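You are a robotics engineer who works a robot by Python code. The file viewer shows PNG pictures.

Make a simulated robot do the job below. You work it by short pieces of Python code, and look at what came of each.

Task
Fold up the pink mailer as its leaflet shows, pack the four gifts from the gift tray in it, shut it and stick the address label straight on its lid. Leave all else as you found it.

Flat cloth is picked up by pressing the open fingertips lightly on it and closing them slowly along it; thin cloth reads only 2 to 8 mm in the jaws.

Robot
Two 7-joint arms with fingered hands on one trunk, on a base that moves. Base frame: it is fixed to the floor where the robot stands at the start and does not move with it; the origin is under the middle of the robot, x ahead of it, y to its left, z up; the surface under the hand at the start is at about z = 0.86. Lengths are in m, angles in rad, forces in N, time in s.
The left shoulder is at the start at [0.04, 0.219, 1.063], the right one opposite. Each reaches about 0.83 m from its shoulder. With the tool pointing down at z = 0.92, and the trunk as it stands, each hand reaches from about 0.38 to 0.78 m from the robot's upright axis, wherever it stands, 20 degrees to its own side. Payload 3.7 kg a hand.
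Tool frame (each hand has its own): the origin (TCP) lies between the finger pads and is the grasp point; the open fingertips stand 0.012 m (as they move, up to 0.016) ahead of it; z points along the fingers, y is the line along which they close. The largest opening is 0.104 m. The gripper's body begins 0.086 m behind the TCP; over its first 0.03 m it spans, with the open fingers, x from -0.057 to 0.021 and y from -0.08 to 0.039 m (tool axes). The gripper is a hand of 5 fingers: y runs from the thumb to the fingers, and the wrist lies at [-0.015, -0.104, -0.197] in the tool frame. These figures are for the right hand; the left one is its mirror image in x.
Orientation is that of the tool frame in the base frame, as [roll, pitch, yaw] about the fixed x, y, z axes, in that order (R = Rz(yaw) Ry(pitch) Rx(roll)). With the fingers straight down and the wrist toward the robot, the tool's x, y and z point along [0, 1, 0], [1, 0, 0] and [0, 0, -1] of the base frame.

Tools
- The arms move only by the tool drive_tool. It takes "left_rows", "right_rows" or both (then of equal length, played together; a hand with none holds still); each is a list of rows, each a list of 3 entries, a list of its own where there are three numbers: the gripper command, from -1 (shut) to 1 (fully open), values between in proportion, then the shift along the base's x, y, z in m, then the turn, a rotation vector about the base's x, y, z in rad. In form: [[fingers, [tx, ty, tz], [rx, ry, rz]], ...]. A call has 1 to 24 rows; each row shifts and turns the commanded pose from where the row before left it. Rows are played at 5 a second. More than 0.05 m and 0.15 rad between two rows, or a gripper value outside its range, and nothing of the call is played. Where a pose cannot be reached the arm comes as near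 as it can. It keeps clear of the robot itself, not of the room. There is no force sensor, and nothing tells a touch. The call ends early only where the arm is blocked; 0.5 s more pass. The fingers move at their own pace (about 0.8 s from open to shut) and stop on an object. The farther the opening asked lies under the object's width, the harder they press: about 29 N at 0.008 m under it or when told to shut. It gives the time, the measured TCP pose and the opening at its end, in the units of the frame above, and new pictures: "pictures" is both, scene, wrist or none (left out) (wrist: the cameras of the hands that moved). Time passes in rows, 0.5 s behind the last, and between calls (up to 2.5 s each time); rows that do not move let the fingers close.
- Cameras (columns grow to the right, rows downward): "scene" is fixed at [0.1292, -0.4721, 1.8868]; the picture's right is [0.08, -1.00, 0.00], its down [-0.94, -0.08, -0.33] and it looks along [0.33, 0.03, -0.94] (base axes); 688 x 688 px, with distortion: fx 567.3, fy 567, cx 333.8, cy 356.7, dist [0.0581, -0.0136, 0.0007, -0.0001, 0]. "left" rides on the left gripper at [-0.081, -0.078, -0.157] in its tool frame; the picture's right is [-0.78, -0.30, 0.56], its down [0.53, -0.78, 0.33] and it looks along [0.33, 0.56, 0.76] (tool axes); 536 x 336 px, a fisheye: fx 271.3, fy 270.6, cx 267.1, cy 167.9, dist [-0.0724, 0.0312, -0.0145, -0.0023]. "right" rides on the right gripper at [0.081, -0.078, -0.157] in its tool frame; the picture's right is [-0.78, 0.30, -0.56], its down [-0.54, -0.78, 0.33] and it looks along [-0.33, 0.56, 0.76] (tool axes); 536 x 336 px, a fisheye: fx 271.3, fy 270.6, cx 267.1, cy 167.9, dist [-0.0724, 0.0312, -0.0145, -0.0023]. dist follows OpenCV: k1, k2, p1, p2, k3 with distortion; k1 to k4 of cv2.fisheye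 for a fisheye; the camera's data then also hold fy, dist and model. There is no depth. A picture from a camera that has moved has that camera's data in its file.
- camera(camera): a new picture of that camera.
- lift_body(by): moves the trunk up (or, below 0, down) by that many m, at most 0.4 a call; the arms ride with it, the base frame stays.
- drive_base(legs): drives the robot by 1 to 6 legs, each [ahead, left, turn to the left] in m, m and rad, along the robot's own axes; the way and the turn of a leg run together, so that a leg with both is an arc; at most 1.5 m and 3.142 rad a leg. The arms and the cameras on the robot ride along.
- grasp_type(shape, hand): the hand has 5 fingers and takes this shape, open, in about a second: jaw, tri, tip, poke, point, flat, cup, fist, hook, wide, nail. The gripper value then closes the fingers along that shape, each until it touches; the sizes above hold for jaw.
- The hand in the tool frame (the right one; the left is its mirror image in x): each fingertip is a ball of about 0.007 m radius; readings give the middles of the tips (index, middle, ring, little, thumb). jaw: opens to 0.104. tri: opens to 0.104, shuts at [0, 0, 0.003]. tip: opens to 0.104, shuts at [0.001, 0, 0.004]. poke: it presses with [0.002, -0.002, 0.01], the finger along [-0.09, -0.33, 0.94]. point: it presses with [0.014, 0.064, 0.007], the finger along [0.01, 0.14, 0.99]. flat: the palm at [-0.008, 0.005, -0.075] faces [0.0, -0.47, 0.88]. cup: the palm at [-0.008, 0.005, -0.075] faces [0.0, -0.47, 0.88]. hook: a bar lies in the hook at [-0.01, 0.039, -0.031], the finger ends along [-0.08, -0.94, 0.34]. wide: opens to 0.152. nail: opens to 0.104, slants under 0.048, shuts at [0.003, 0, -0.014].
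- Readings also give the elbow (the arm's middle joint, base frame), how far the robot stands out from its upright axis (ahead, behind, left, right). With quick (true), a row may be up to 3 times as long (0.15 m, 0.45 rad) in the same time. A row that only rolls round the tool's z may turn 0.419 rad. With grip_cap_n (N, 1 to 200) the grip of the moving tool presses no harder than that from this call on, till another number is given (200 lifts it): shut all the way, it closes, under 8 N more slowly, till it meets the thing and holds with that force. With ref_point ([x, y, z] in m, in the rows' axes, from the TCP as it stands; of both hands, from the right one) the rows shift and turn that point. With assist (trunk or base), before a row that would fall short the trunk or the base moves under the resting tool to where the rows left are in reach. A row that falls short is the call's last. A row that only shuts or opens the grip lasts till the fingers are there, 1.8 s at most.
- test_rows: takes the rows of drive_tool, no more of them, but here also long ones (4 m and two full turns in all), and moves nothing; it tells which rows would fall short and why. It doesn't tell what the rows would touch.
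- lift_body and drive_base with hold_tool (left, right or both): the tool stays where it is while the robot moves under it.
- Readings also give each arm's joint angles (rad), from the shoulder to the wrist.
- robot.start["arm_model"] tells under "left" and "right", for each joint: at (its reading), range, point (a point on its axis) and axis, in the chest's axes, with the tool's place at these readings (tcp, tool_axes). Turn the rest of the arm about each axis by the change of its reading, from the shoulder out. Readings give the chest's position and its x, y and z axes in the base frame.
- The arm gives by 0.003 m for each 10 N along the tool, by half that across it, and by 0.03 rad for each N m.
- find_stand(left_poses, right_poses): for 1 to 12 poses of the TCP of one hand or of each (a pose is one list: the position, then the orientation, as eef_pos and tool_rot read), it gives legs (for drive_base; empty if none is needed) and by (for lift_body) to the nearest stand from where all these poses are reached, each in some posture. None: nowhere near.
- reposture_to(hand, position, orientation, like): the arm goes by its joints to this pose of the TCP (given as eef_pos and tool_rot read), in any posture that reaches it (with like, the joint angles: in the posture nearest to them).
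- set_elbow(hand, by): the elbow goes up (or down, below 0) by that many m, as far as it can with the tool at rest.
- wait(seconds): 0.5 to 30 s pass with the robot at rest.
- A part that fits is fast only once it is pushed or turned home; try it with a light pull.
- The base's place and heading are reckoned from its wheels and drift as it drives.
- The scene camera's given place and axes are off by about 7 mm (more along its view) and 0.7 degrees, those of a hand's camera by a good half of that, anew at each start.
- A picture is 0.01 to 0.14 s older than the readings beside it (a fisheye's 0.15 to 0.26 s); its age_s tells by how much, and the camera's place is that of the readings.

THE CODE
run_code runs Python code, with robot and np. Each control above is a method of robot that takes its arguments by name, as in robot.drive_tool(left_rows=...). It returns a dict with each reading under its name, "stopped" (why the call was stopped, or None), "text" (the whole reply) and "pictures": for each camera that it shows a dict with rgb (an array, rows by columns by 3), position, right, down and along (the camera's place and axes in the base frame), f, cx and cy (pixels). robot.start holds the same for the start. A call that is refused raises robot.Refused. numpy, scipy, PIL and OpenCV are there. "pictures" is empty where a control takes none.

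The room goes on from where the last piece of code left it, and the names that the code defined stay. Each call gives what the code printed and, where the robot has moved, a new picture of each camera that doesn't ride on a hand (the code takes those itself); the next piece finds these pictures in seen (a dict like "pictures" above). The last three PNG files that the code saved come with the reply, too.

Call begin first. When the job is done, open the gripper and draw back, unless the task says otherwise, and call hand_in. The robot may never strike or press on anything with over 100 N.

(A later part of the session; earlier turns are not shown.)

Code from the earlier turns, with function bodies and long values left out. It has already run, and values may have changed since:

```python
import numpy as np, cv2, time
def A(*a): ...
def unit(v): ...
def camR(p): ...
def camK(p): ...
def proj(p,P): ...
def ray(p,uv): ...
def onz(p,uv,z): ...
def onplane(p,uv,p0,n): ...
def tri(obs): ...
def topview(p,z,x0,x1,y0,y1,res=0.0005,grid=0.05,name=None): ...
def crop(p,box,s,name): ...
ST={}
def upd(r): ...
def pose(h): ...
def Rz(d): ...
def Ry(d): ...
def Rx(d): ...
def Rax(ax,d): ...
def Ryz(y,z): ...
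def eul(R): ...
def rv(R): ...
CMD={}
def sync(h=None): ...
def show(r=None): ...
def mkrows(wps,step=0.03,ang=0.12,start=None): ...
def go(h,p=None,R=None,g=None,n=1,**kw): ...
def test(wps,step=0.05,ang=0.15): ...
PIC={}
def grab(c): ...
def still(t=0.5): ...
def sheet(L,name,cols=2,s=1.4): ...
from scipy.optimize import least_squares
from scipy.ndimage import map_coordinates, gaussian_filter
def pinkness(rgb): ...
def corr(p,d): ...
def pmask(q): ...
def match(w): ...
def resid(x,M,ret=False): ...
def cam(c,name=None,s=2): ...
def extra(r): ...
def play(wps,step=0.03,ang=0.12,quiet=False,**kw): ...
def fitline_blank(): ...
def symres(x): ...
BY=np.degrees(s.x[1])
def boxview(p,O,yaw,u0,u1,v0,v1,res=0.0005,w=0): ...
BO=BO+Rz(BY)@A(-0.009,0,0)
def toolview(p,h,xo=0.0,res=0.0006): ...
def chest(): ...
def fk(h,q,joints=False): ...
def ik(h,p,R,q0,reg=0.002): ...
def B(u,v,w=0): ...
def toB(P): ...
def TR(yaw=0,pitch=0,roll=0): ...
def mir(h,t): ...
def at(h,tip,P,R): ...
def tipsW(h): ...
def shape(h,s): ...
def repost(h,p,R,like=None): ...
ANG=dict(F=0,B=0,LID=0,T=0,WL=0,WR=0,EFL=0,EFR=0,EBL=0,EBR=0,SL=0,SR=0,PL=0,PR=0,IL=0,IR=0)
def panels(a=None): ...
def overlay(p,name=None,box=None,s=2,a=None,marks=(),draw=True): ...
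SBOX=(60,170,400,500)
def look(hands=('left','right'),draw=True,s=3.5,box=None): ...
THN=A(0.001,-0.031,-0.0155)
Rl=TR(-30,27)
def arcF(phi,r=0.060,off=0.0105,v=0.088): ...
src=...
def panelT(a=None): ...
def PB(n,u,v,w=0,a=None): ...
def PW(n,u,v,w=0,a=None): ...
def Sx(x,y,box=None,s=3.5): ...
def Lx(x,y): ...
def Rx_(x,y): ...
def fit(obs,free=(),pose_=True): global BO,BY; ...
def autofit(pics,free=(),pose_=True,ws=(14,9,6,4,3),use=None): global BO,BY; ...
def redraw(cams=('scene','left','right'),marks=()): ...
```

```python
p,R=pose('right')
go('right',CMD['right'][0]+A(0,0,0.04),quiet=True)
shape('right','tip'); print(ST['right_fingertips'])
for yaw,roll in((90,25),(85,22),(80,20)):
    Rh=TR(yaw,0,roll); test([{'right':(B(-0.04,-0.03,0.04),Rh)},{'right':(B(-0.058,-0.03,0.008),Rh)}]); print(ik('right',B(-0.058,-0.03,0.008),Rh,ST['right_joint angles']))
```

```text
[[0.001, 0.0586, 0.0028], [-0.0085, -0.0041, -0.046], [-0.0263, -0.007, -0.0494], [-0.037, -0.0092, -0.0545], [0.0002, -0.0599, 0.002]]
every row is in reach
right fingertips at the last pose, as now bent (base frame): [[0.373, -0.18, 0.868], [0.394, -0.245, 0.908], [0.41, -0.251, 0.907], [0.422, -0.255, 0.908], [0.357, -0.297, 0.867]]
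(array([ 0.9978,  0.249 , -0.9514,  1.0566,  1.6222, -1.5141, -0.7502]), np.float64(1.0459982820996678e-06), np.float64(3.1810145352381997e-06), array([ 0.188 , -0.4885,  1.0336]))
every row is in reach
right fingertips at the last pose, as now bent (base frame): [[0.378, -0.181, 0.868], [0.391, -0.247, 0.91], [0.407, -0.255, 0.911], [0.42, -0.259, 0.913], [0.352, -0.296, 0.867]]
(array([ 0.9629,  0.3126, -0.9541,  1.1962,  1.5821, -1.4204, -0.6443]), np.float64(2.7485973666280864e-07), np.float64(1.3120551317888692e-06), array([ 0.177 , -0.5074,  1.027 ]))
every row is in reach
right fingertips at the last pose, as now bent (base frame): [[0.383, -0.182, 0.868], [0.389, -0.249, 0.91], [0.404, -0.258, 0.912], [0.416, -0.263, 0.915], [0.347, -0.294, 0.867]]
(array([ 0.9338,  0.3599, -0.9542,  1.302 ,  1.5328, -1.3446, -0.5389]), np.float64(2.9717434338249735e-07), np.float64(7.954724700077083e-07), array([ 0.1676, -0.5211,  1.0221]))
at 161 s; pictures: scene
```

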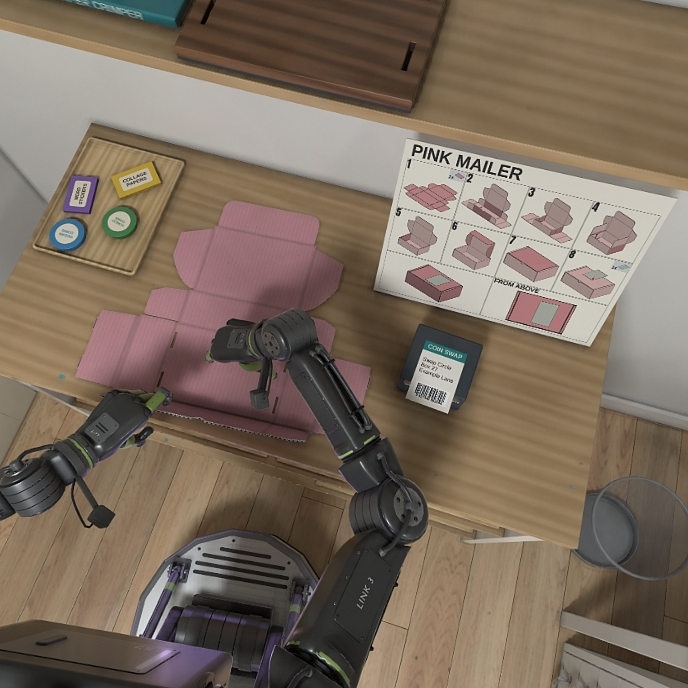

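```python
Rh=TR(90,0,23)
play([{'right':(B(-0.04,-0.028,0.04),Rh)},{'right':(B(-0.057,-0.028,0.017),Rh),'step':0.012},{'right':(B(-0.057,-0.028,0.005),Rh),'step':0.004}])
print(toB(tipsW('right')))
Rl=TR(-28,27)
play([{'left':(at('left',THN,arcF(55,v=0.088),Rl),Rl),'step':0.012}]+[{'left':(at('left',THN,arcF(p,v=0.088),Rl),Rl)} for p in np.arange(60,108.1,4)])
ANG['F']=106
print(toB(tipsW('left'))); look()
```

```text
L [ 0.3216 -0.141   0.9357] [153.2   0.1  55.4] open 0.0454  err [-1.   0.3 -0.4] ang 0.3 q [ 0.44  0.82 -0.87  2.4   0.18 -1.01  0.8 ] elb [0.09 0.24 0.99]
R [ 0.3695 -0.2343  0.8695] [179.9 -22.8 171.8] open 0.0961  err [-0.1  1.8  3.7] ang 0.2 q [ 1.01  0.26 -0.99  1.11  1.63 -1.47 -0.73] elb [ 0.19 -0.5   1.04]
t 165.6 stopped None
[[-0.0593  0.0323  0.0066]
 [-0.0302 -0.0305  0.0486]
 [-0.0132 -0.0341  0.0498]
 [-0.0002 -0.0357  0.0513]
 [-0.0594 -0.0872  0.0076]]
L [ 0.4015 -0.1394  0.9213] [153.3   0.5  54. ] open 0.0452  err [-1.9 -0.1 -0.1] ang 0.6 q [ 0.59  0.78 -0.9   2.11  0.36 -0.81  0.67] elb [0.12 0.23 1.  ]
R [ 0.37   -0.2319  0.873 ] [179.3 -22.8 171.9] open 0.0926  err [0.4 4.2 7.2] ang 0.7 q [ 1.01  0.26 -0.98  1.11  1.63 -1.47 -0.73] elb [ 0.19 -0.5   1.04]
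t 169.9 stopped None
[[-0.0225  0.0618  0.0862]
 [-0.0566  0.0922  0.1007]
 [-0.0552  0.1086  0.1067]
 [-0.0539  0.1211  0.1117]
 [-0.0706  0.0864  0.0603]]
at 174 s; pictures: scene, s.png, l.png, r.png
```

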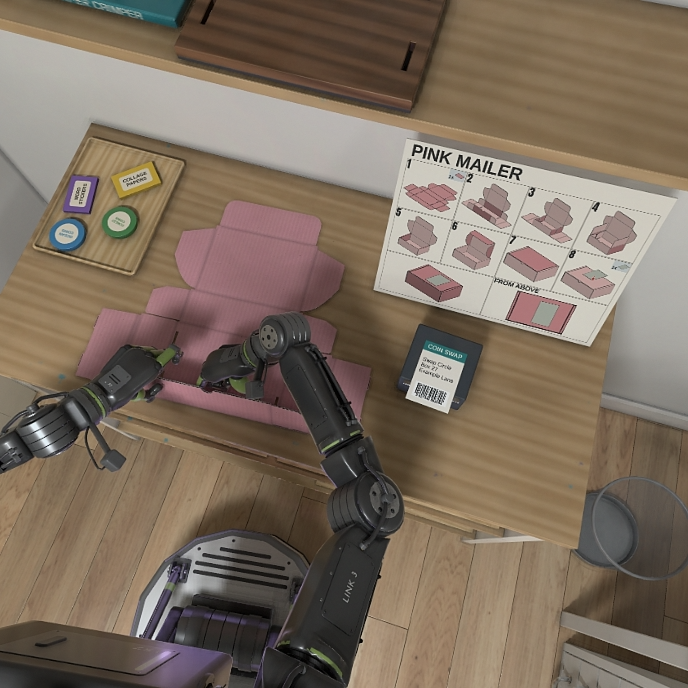

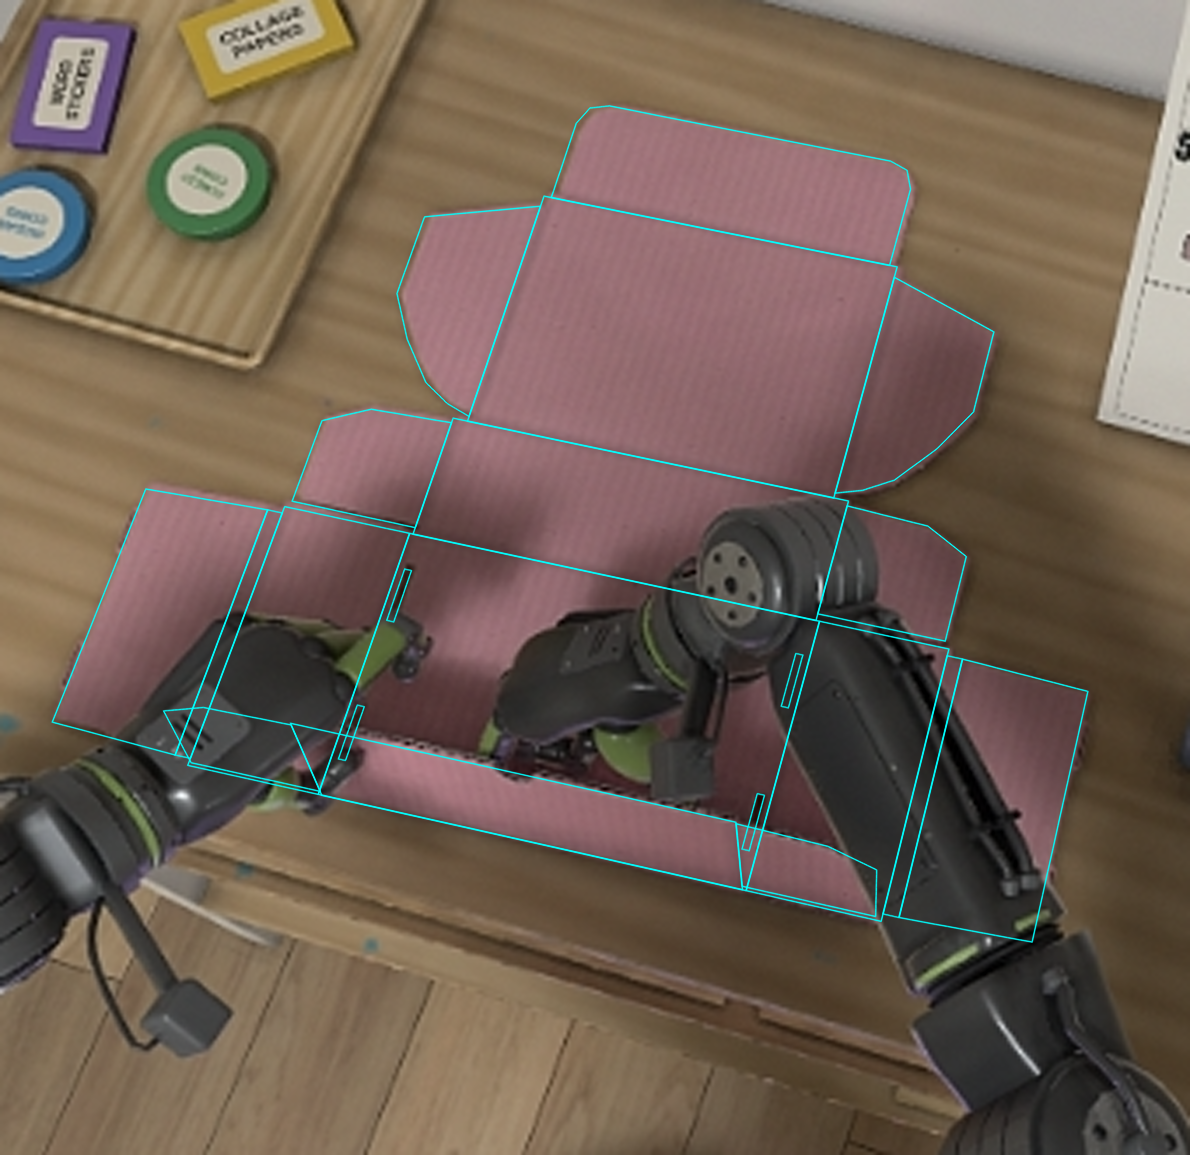

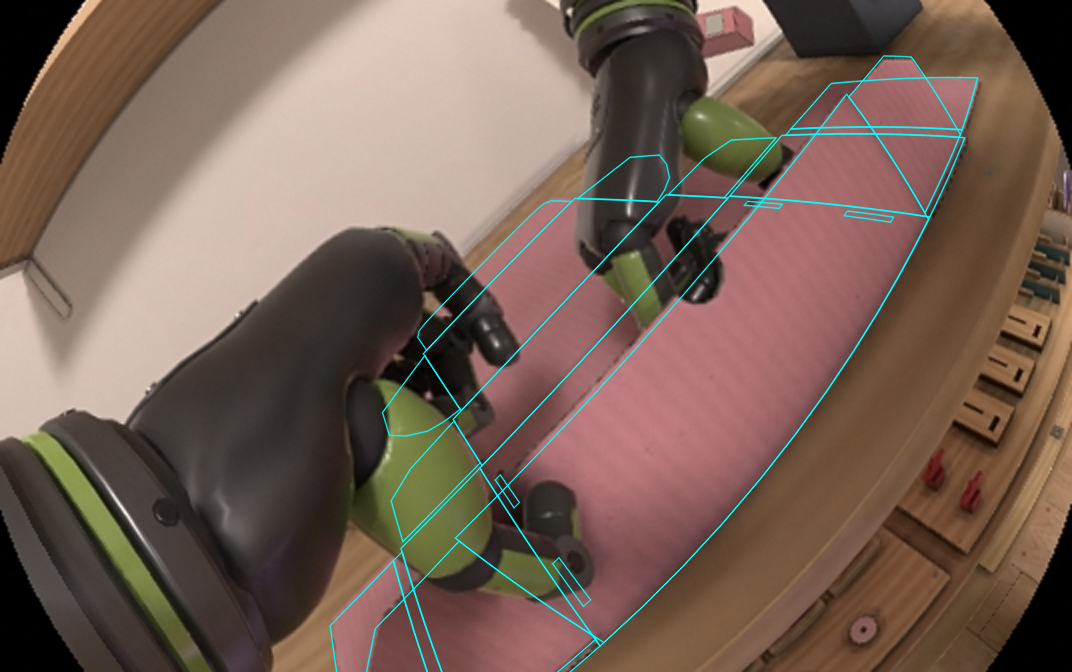

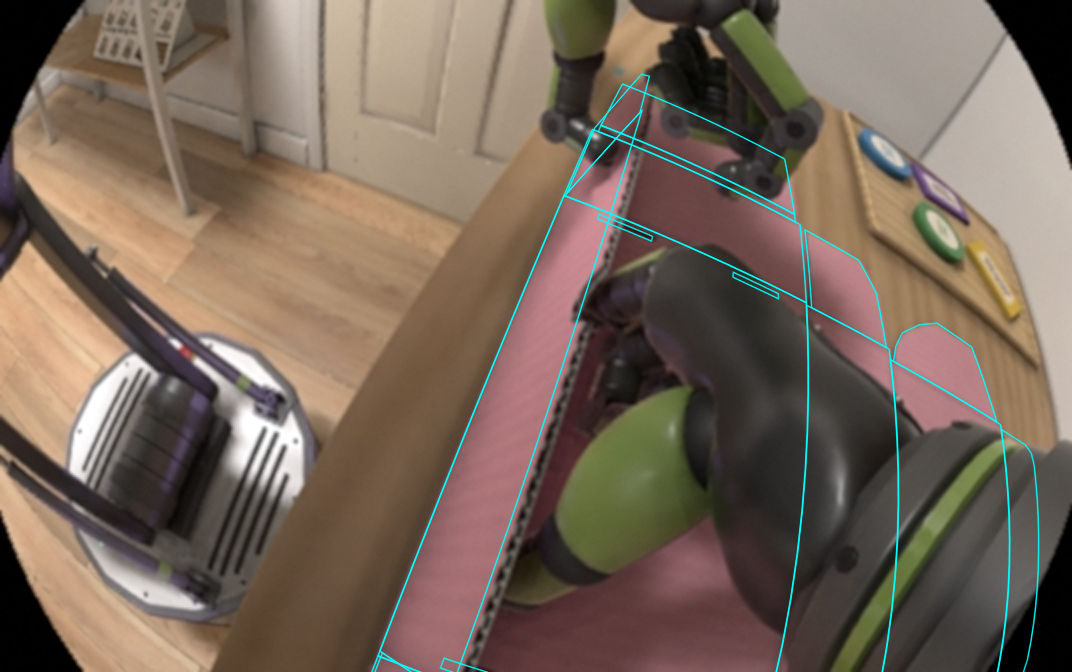

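```python
play([{'left':(at('left',THN,arcF(p,v=0.088,r=0.062),Rl),Rl)} for p in (100,92,84,76)]+[{'left':(at('left',THN,B(-0.11,0.088,0.07),Rl),Rl)}])
still(1.0); ANG['F']=90
look()
```

```text
L [ 0.3617 -0.1337  0.9303] [153.3   0.4  54. ] open 0.0453  err [-0.6 -0.4 -0.8] ang 0.5 q [ 0.52  0.84 -0.88  2.26  0.29 -0.87  0.74] elb [0.1  0.25 1.  ]
R [ 0.3702 -0.2335  0.8721] [179.7 -22.6 171.7] open 0.0864  err [0.6 2.6 6.3] ang 0.5 q [ 1.01  0.26 -0.99  1.1   1.63 -1.47 -0.73] elb [ 0.19 -0.49  1.04]
t 177.0 stopped None
at 182 s; pictures: scene, s.png, l.png, r.png
```

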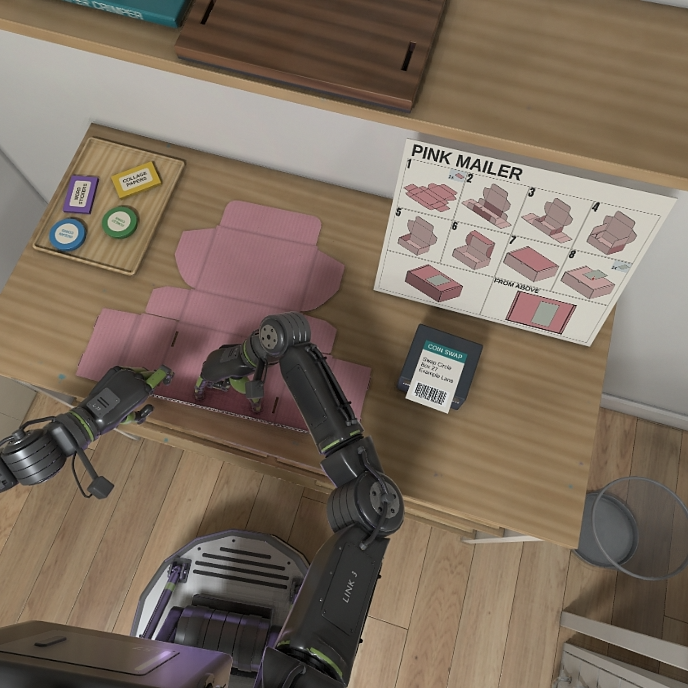

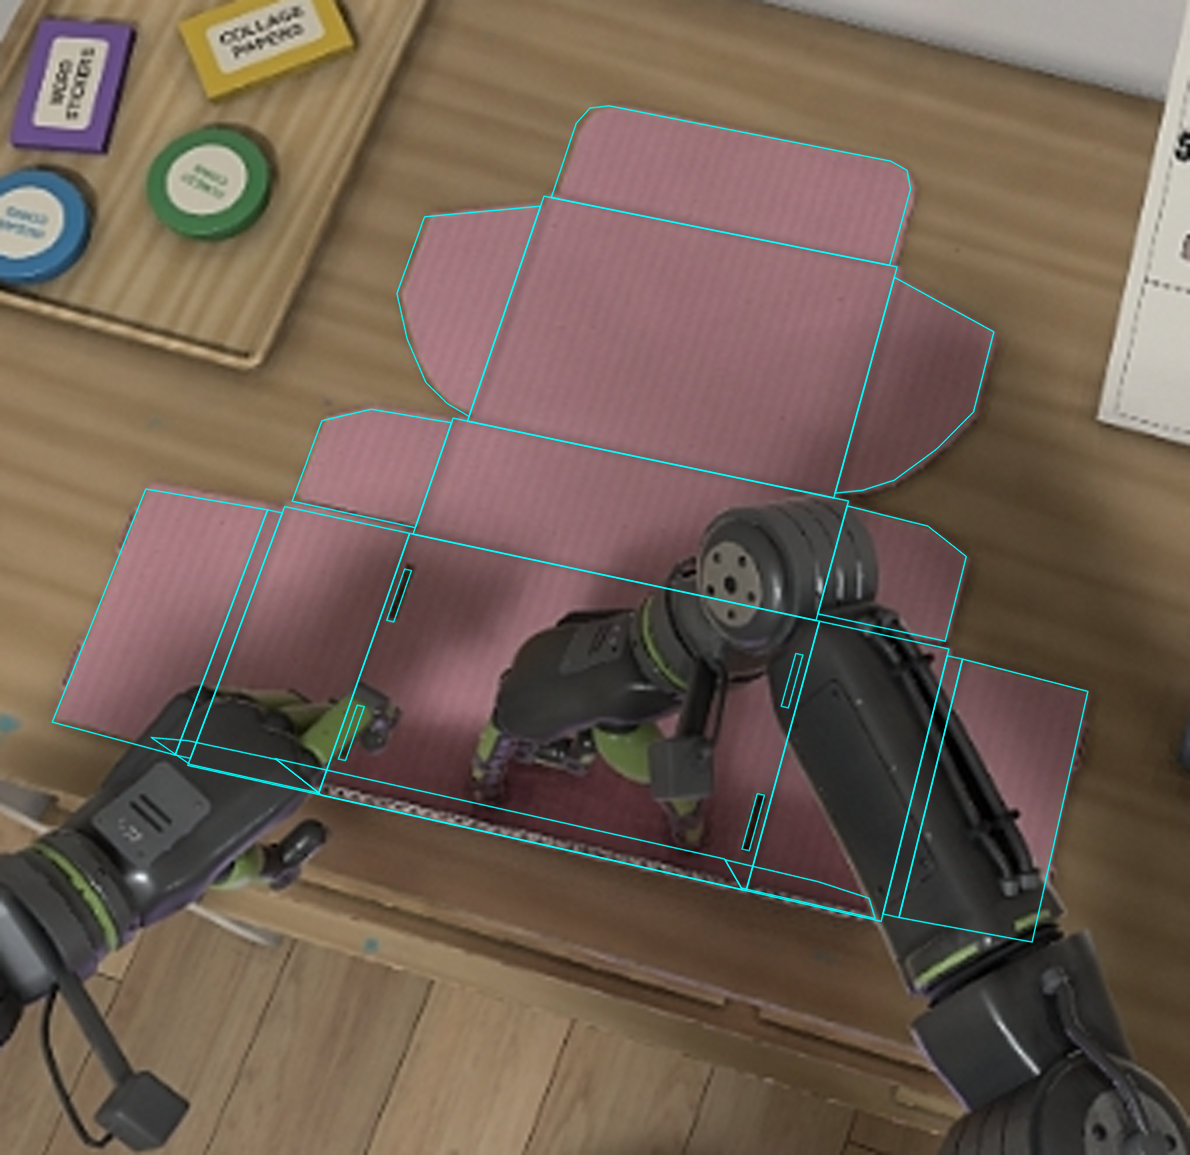

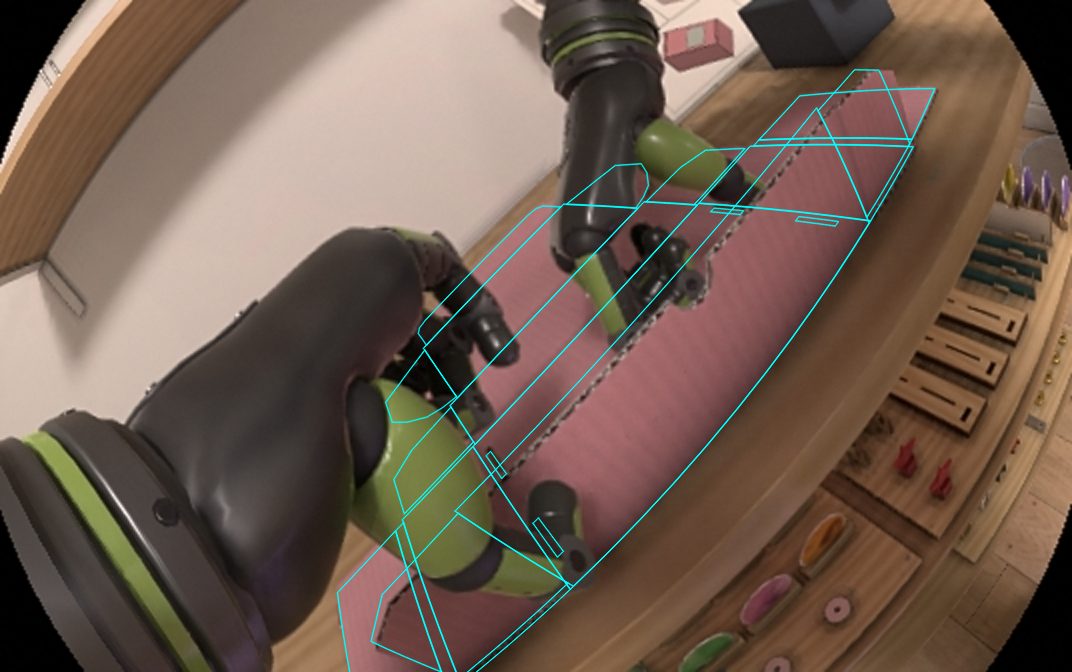

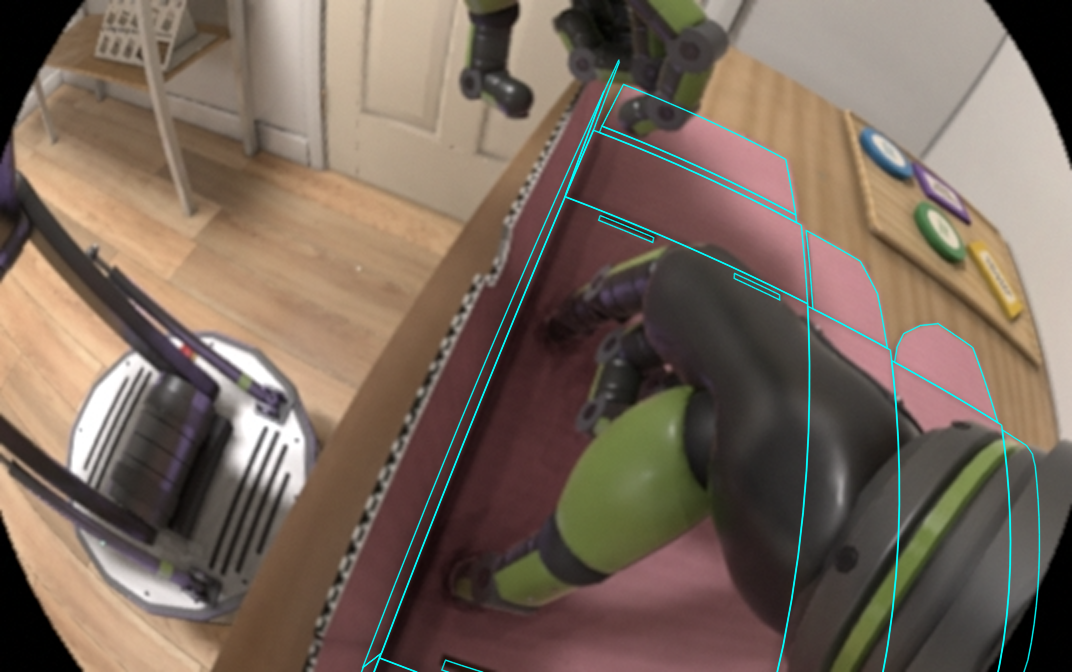

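```python
FT=(-.1486,-.1,-.1486,.1)
autofit([PIC['scene']],use=[k for k in panelT() if k not in('F','EFL','EFR')],ws=(6,4,3))
fit([(Sx(600,850),'F',FT),(Sx(380,803),'F',FT),(Lx(560,420),'F',FT),(Rx_(420,410),'F',FT)],['F'],False)
Rh=TR(90,0,28)
play([{'right':(CMD['right'][0]+A(0,0,0.015),None),'step':0.008},{'right':(B(-0.042,-0.036,0.02),Rh),'n':3},{'right':(B(-0.042,-0.036,0.005),Rh),'step':0.004}],quiet=True)
print(toB(tipsW('right')))
play([{'left':(at('left',THN,arcF(72,v=0.09),Rl),Rl),'step':0.012}]+[{'left':(at('left',THN,arcF(p,v=0.09),Rl),Rl)} for p in np.arange(78,122.1,4)])
ANG['F']=120; overlay(cam('right'),'a.png'); 
play([{'left':(at('left',THN,arcF(p,v=0.09,r=0.062),Rl),Rl)} for p in (114,106,98,90,82)]+[{'left':(at('left',THN,B(-0.11,0.09,0.07),Rl),Rl)}],quiet=True)
still(1.0); ANG['F']=90
look(('right',))
```

```text
BO [ 0.4304 -0.2169  0.8608] BY -8.77 {} n 338 med 0.46
BO [ 0.4304 -0.2169  0.8608] BY -8.77 {'F': 82.2} res [0.6 1.6 0.7 0.1]
[[-0.0453  0.0242  0.01  ]
 [-0.0122 -0.0379  0.048 ]
 [ 0.0049 -0.0415  0.0477]
 [ 0.018  -0.0431  0.0481]
 [-0.0435 -0.0956  0.0099]]
L [ 0.4188 -0.1401  0.9184] [153.3   0.3  54. ] open 0.0438  err [-0.4 -0.7  0.9] ang 0.5 q [ 0.62  0.77 -0.91  2.04  0.39 -0.78  0.65] elb [0.13 0.22 1.01]
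R [ 0.3831 -0.2447  0.8716] [-179.5  -27.7  171. ] open 0.0947  err [-0.3  1.4  5.8] ang 0.5 q [ 1.06  0.2  -0.97  0.9   1.66 -1.55 -0.8 ] elb [ 0.2  -0.48  1.05]
t 188.9 stopped None
at 196 s; pictures: scene, a.png, s.png, r.png
```

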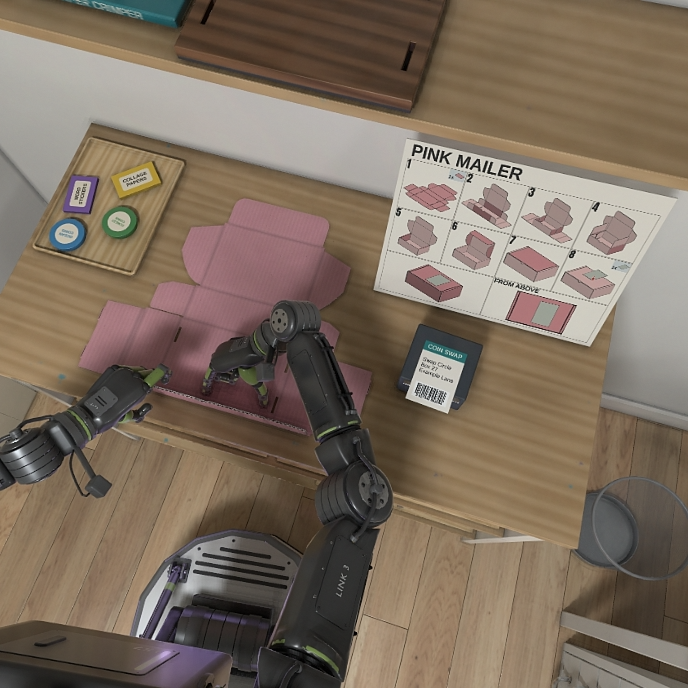

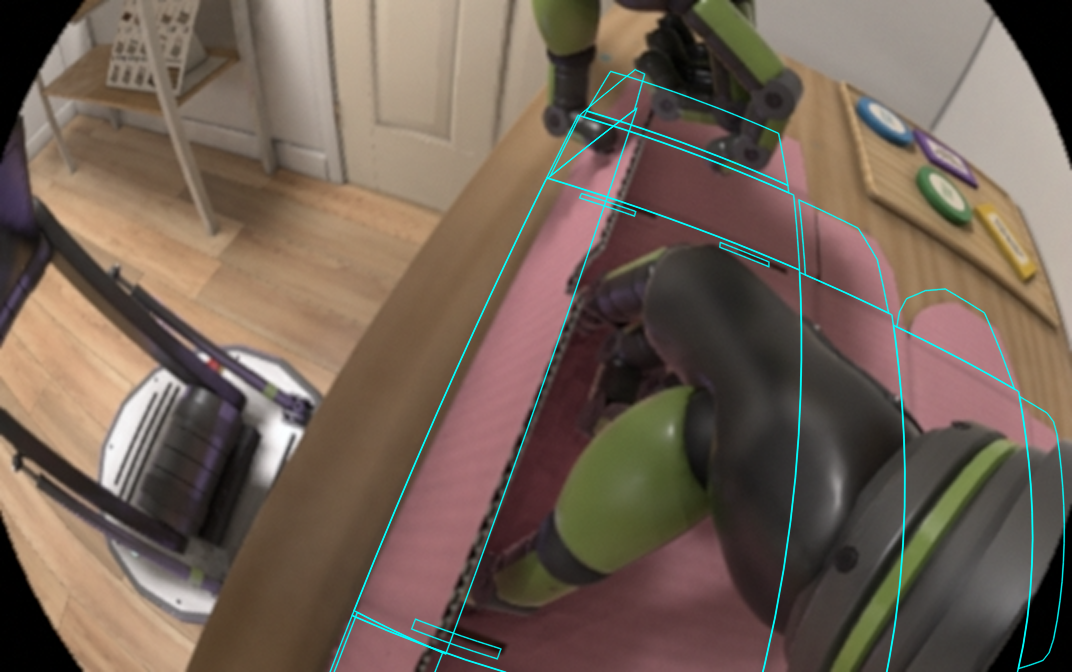

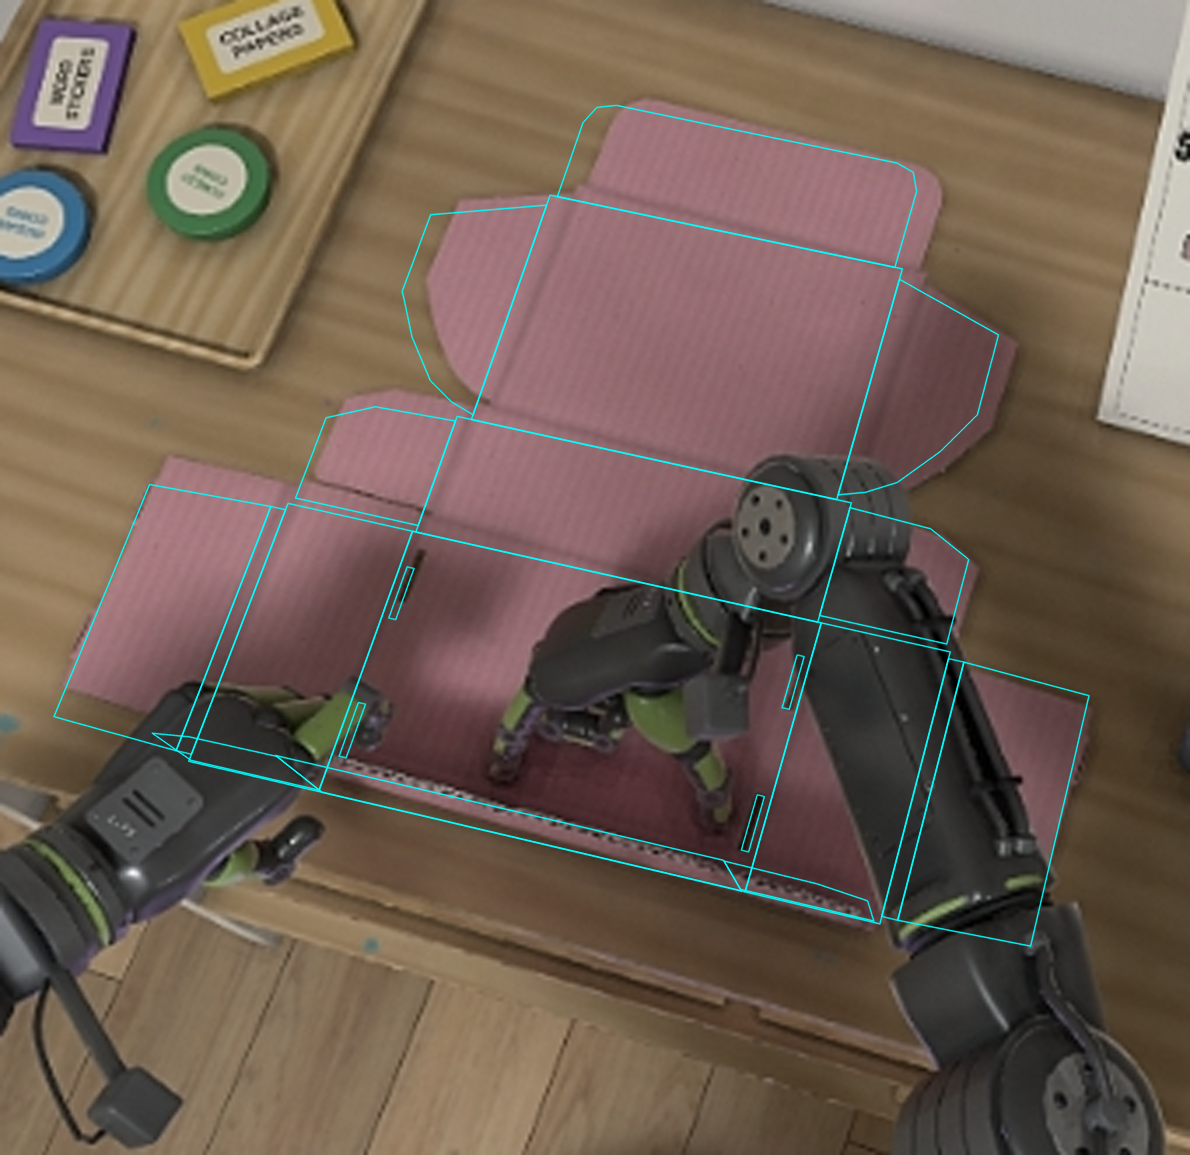

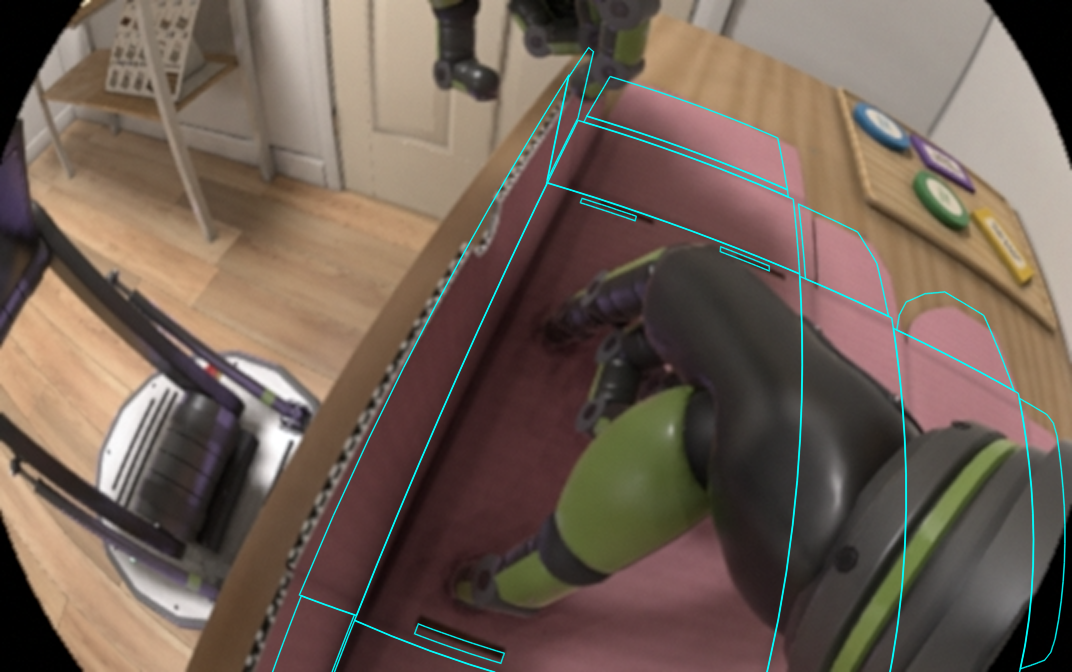

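```python
NOF=[k for k in panelT() if k not in('F','EFL','EFR')]
autofit([PIC['scene']],use=NOF)
fit([(Sx(600,835),'F',FT),(Sx(380,778),'F',FT),(Rx_(400,360),'F',FT),(Rx_(300,550),'F',FT)],['F'],False)
play([{'right':(CMD['right'][0]+A(0,0,0.03),None),'step':0.01},{'right':(B(-0.01,-0.08,0.14),TR(70,0,10))},{'right':(B(-0.02,-0.30,0.20),TR(50,0,0))}])
autofit([cam('scene')],use=NOF,ws=(5,4,3))
look(('left','right'))
```

```text
BO [ 0.436  -0.218   0.8608] BY -11.50 {} n 280 med 0.39
BO [ 0.436  -0.218   0.8608] BY -11.50 {'F': 85.8} res [0.1 2.6 0.3 0.7]
L [ 0.3631 -0.1315  0.9325] [153.3   0.3  53.9] open 0.0439  err [-0.8 -0.6  1.4] ang 0.4 q [ 0.53  0.86 -0.88  2.26  0.31 -0.87  0.74] elb [0.1  0.25 1.01]
R [ 0.3547 -0.5097  1.062 ] [-179.9    0.1  128.4] open 0.096  err [-1.9 -1.7  1.2] ang 0.2 q [ 1.07  1.12 -0.69  1.83  1.55 -1.39 -0.14] elb [ 0.04 -0.7   1.13]
t 201.9 stopped None
BO [ 0.4358 -0.218   0.8608] BY -11.56 {} n 312 med 0.47
at 206 s; pictures: scene, s.png, l.png, r.png
```

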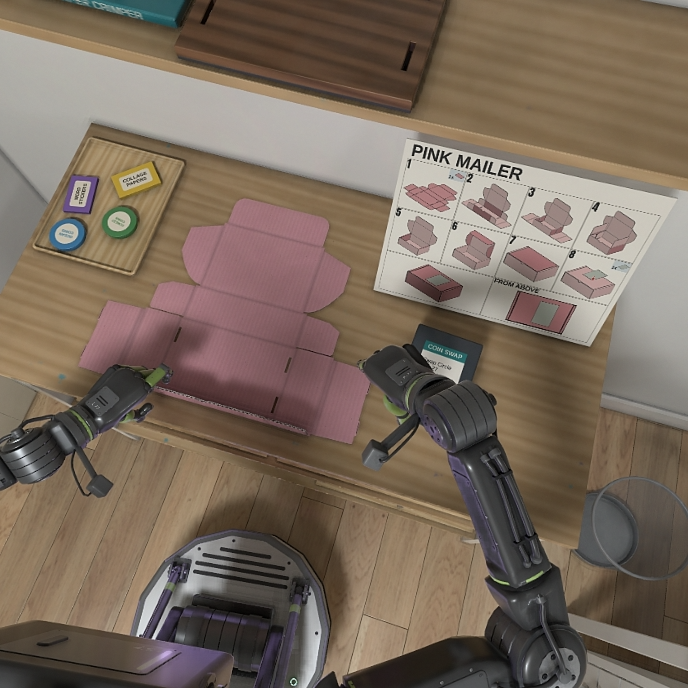

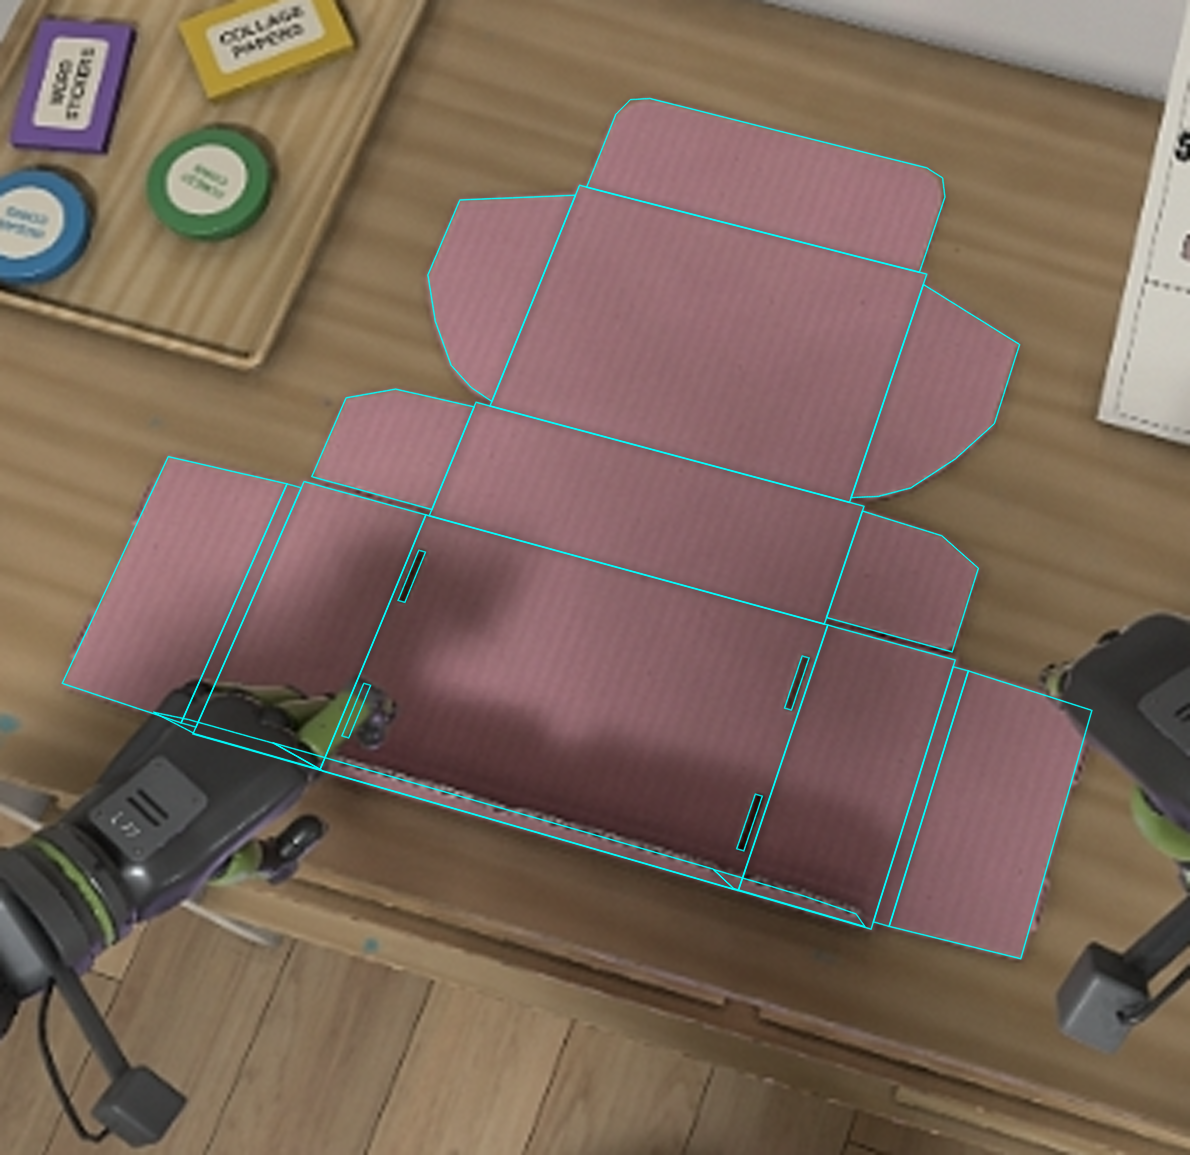

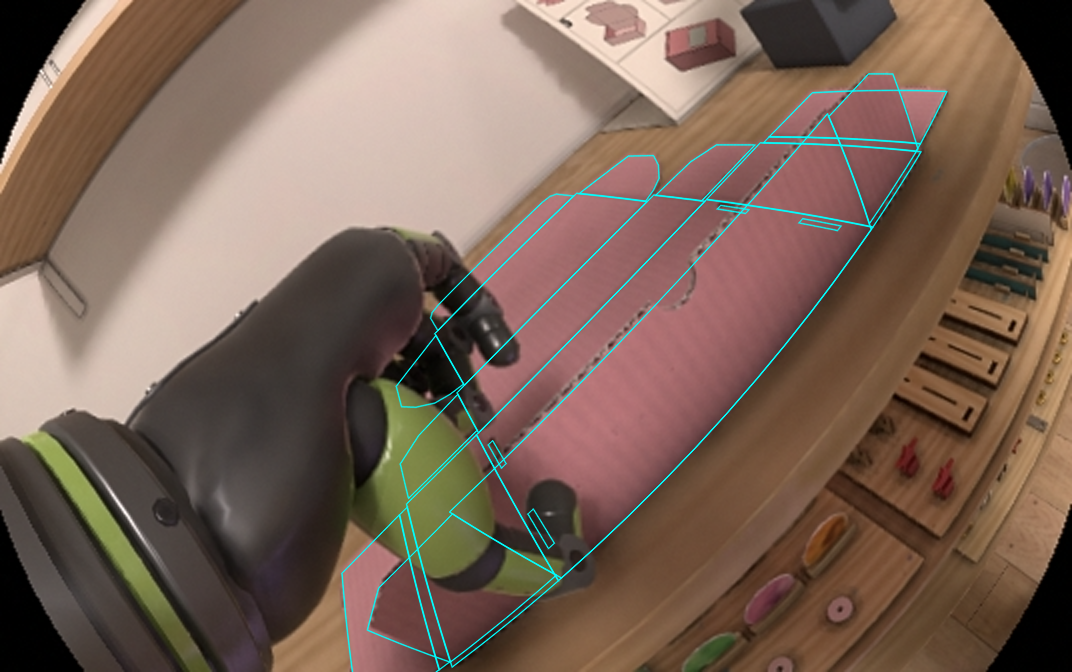

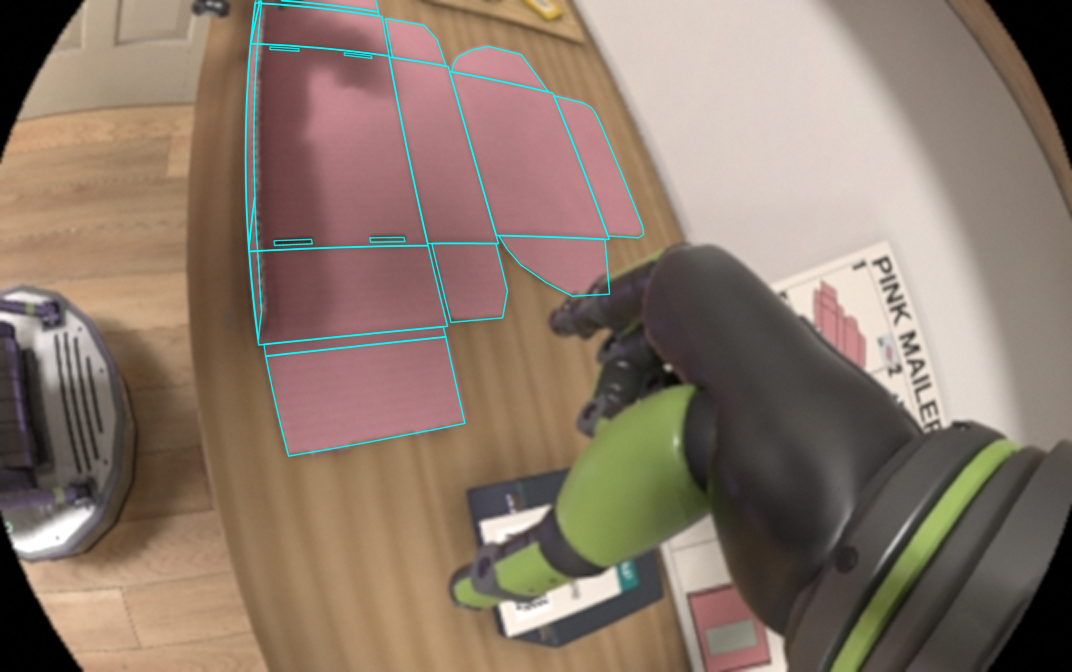

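```python
play([{'left':(at('left',THN,B(-0.115,0.10,0.11),Rl),Rl)},{'left':(B(-0.10,0.24,0.20),TR(-35,5))}],quiet=True)
x,y,hd=ST['robot x, y, heading']; d=Rz(-np.degrees(hd))@A(-0.015-x,-0.128-y,0); print(d,np.radians(BY)-hd)
r=upd(robot.drive_base(legs=[[0,float(d[1]),0],[float(d[0]),0,0],[0,0,float(np.radians(BY)-hd)]])); print(extra(r),ST['robot x, y, heading']); sync(); show()
look()
```

```text
[0.0775 0.0664 0.    ] -0.12071991900313826
[] [-0.0161, -0.1283, -0.197]
L [0.4883 0.0351 1.0622] [175.2  -0.1  36.6] open 0.0439  err [0. 0. 0.] ang 0.0 q [ 1.07  1.2  -0.76  1.98  1.57 -1.22 -0.04] elb [0.24 0.34 1.15]
R [ 0.3938 -0.5022  1.0624] [-179.9    0.1  121.4] open 0.0961  err [0. 0. 0.] ang 0.0 q [ 1.07  1.12 -0.69  1.84  1.55 -1.39 -0.14] elb [ 0.06 -0.65  1.13]
t 213.4 stopped None
at 217 s; pictures: scene, s.png, l.png, r.png
```

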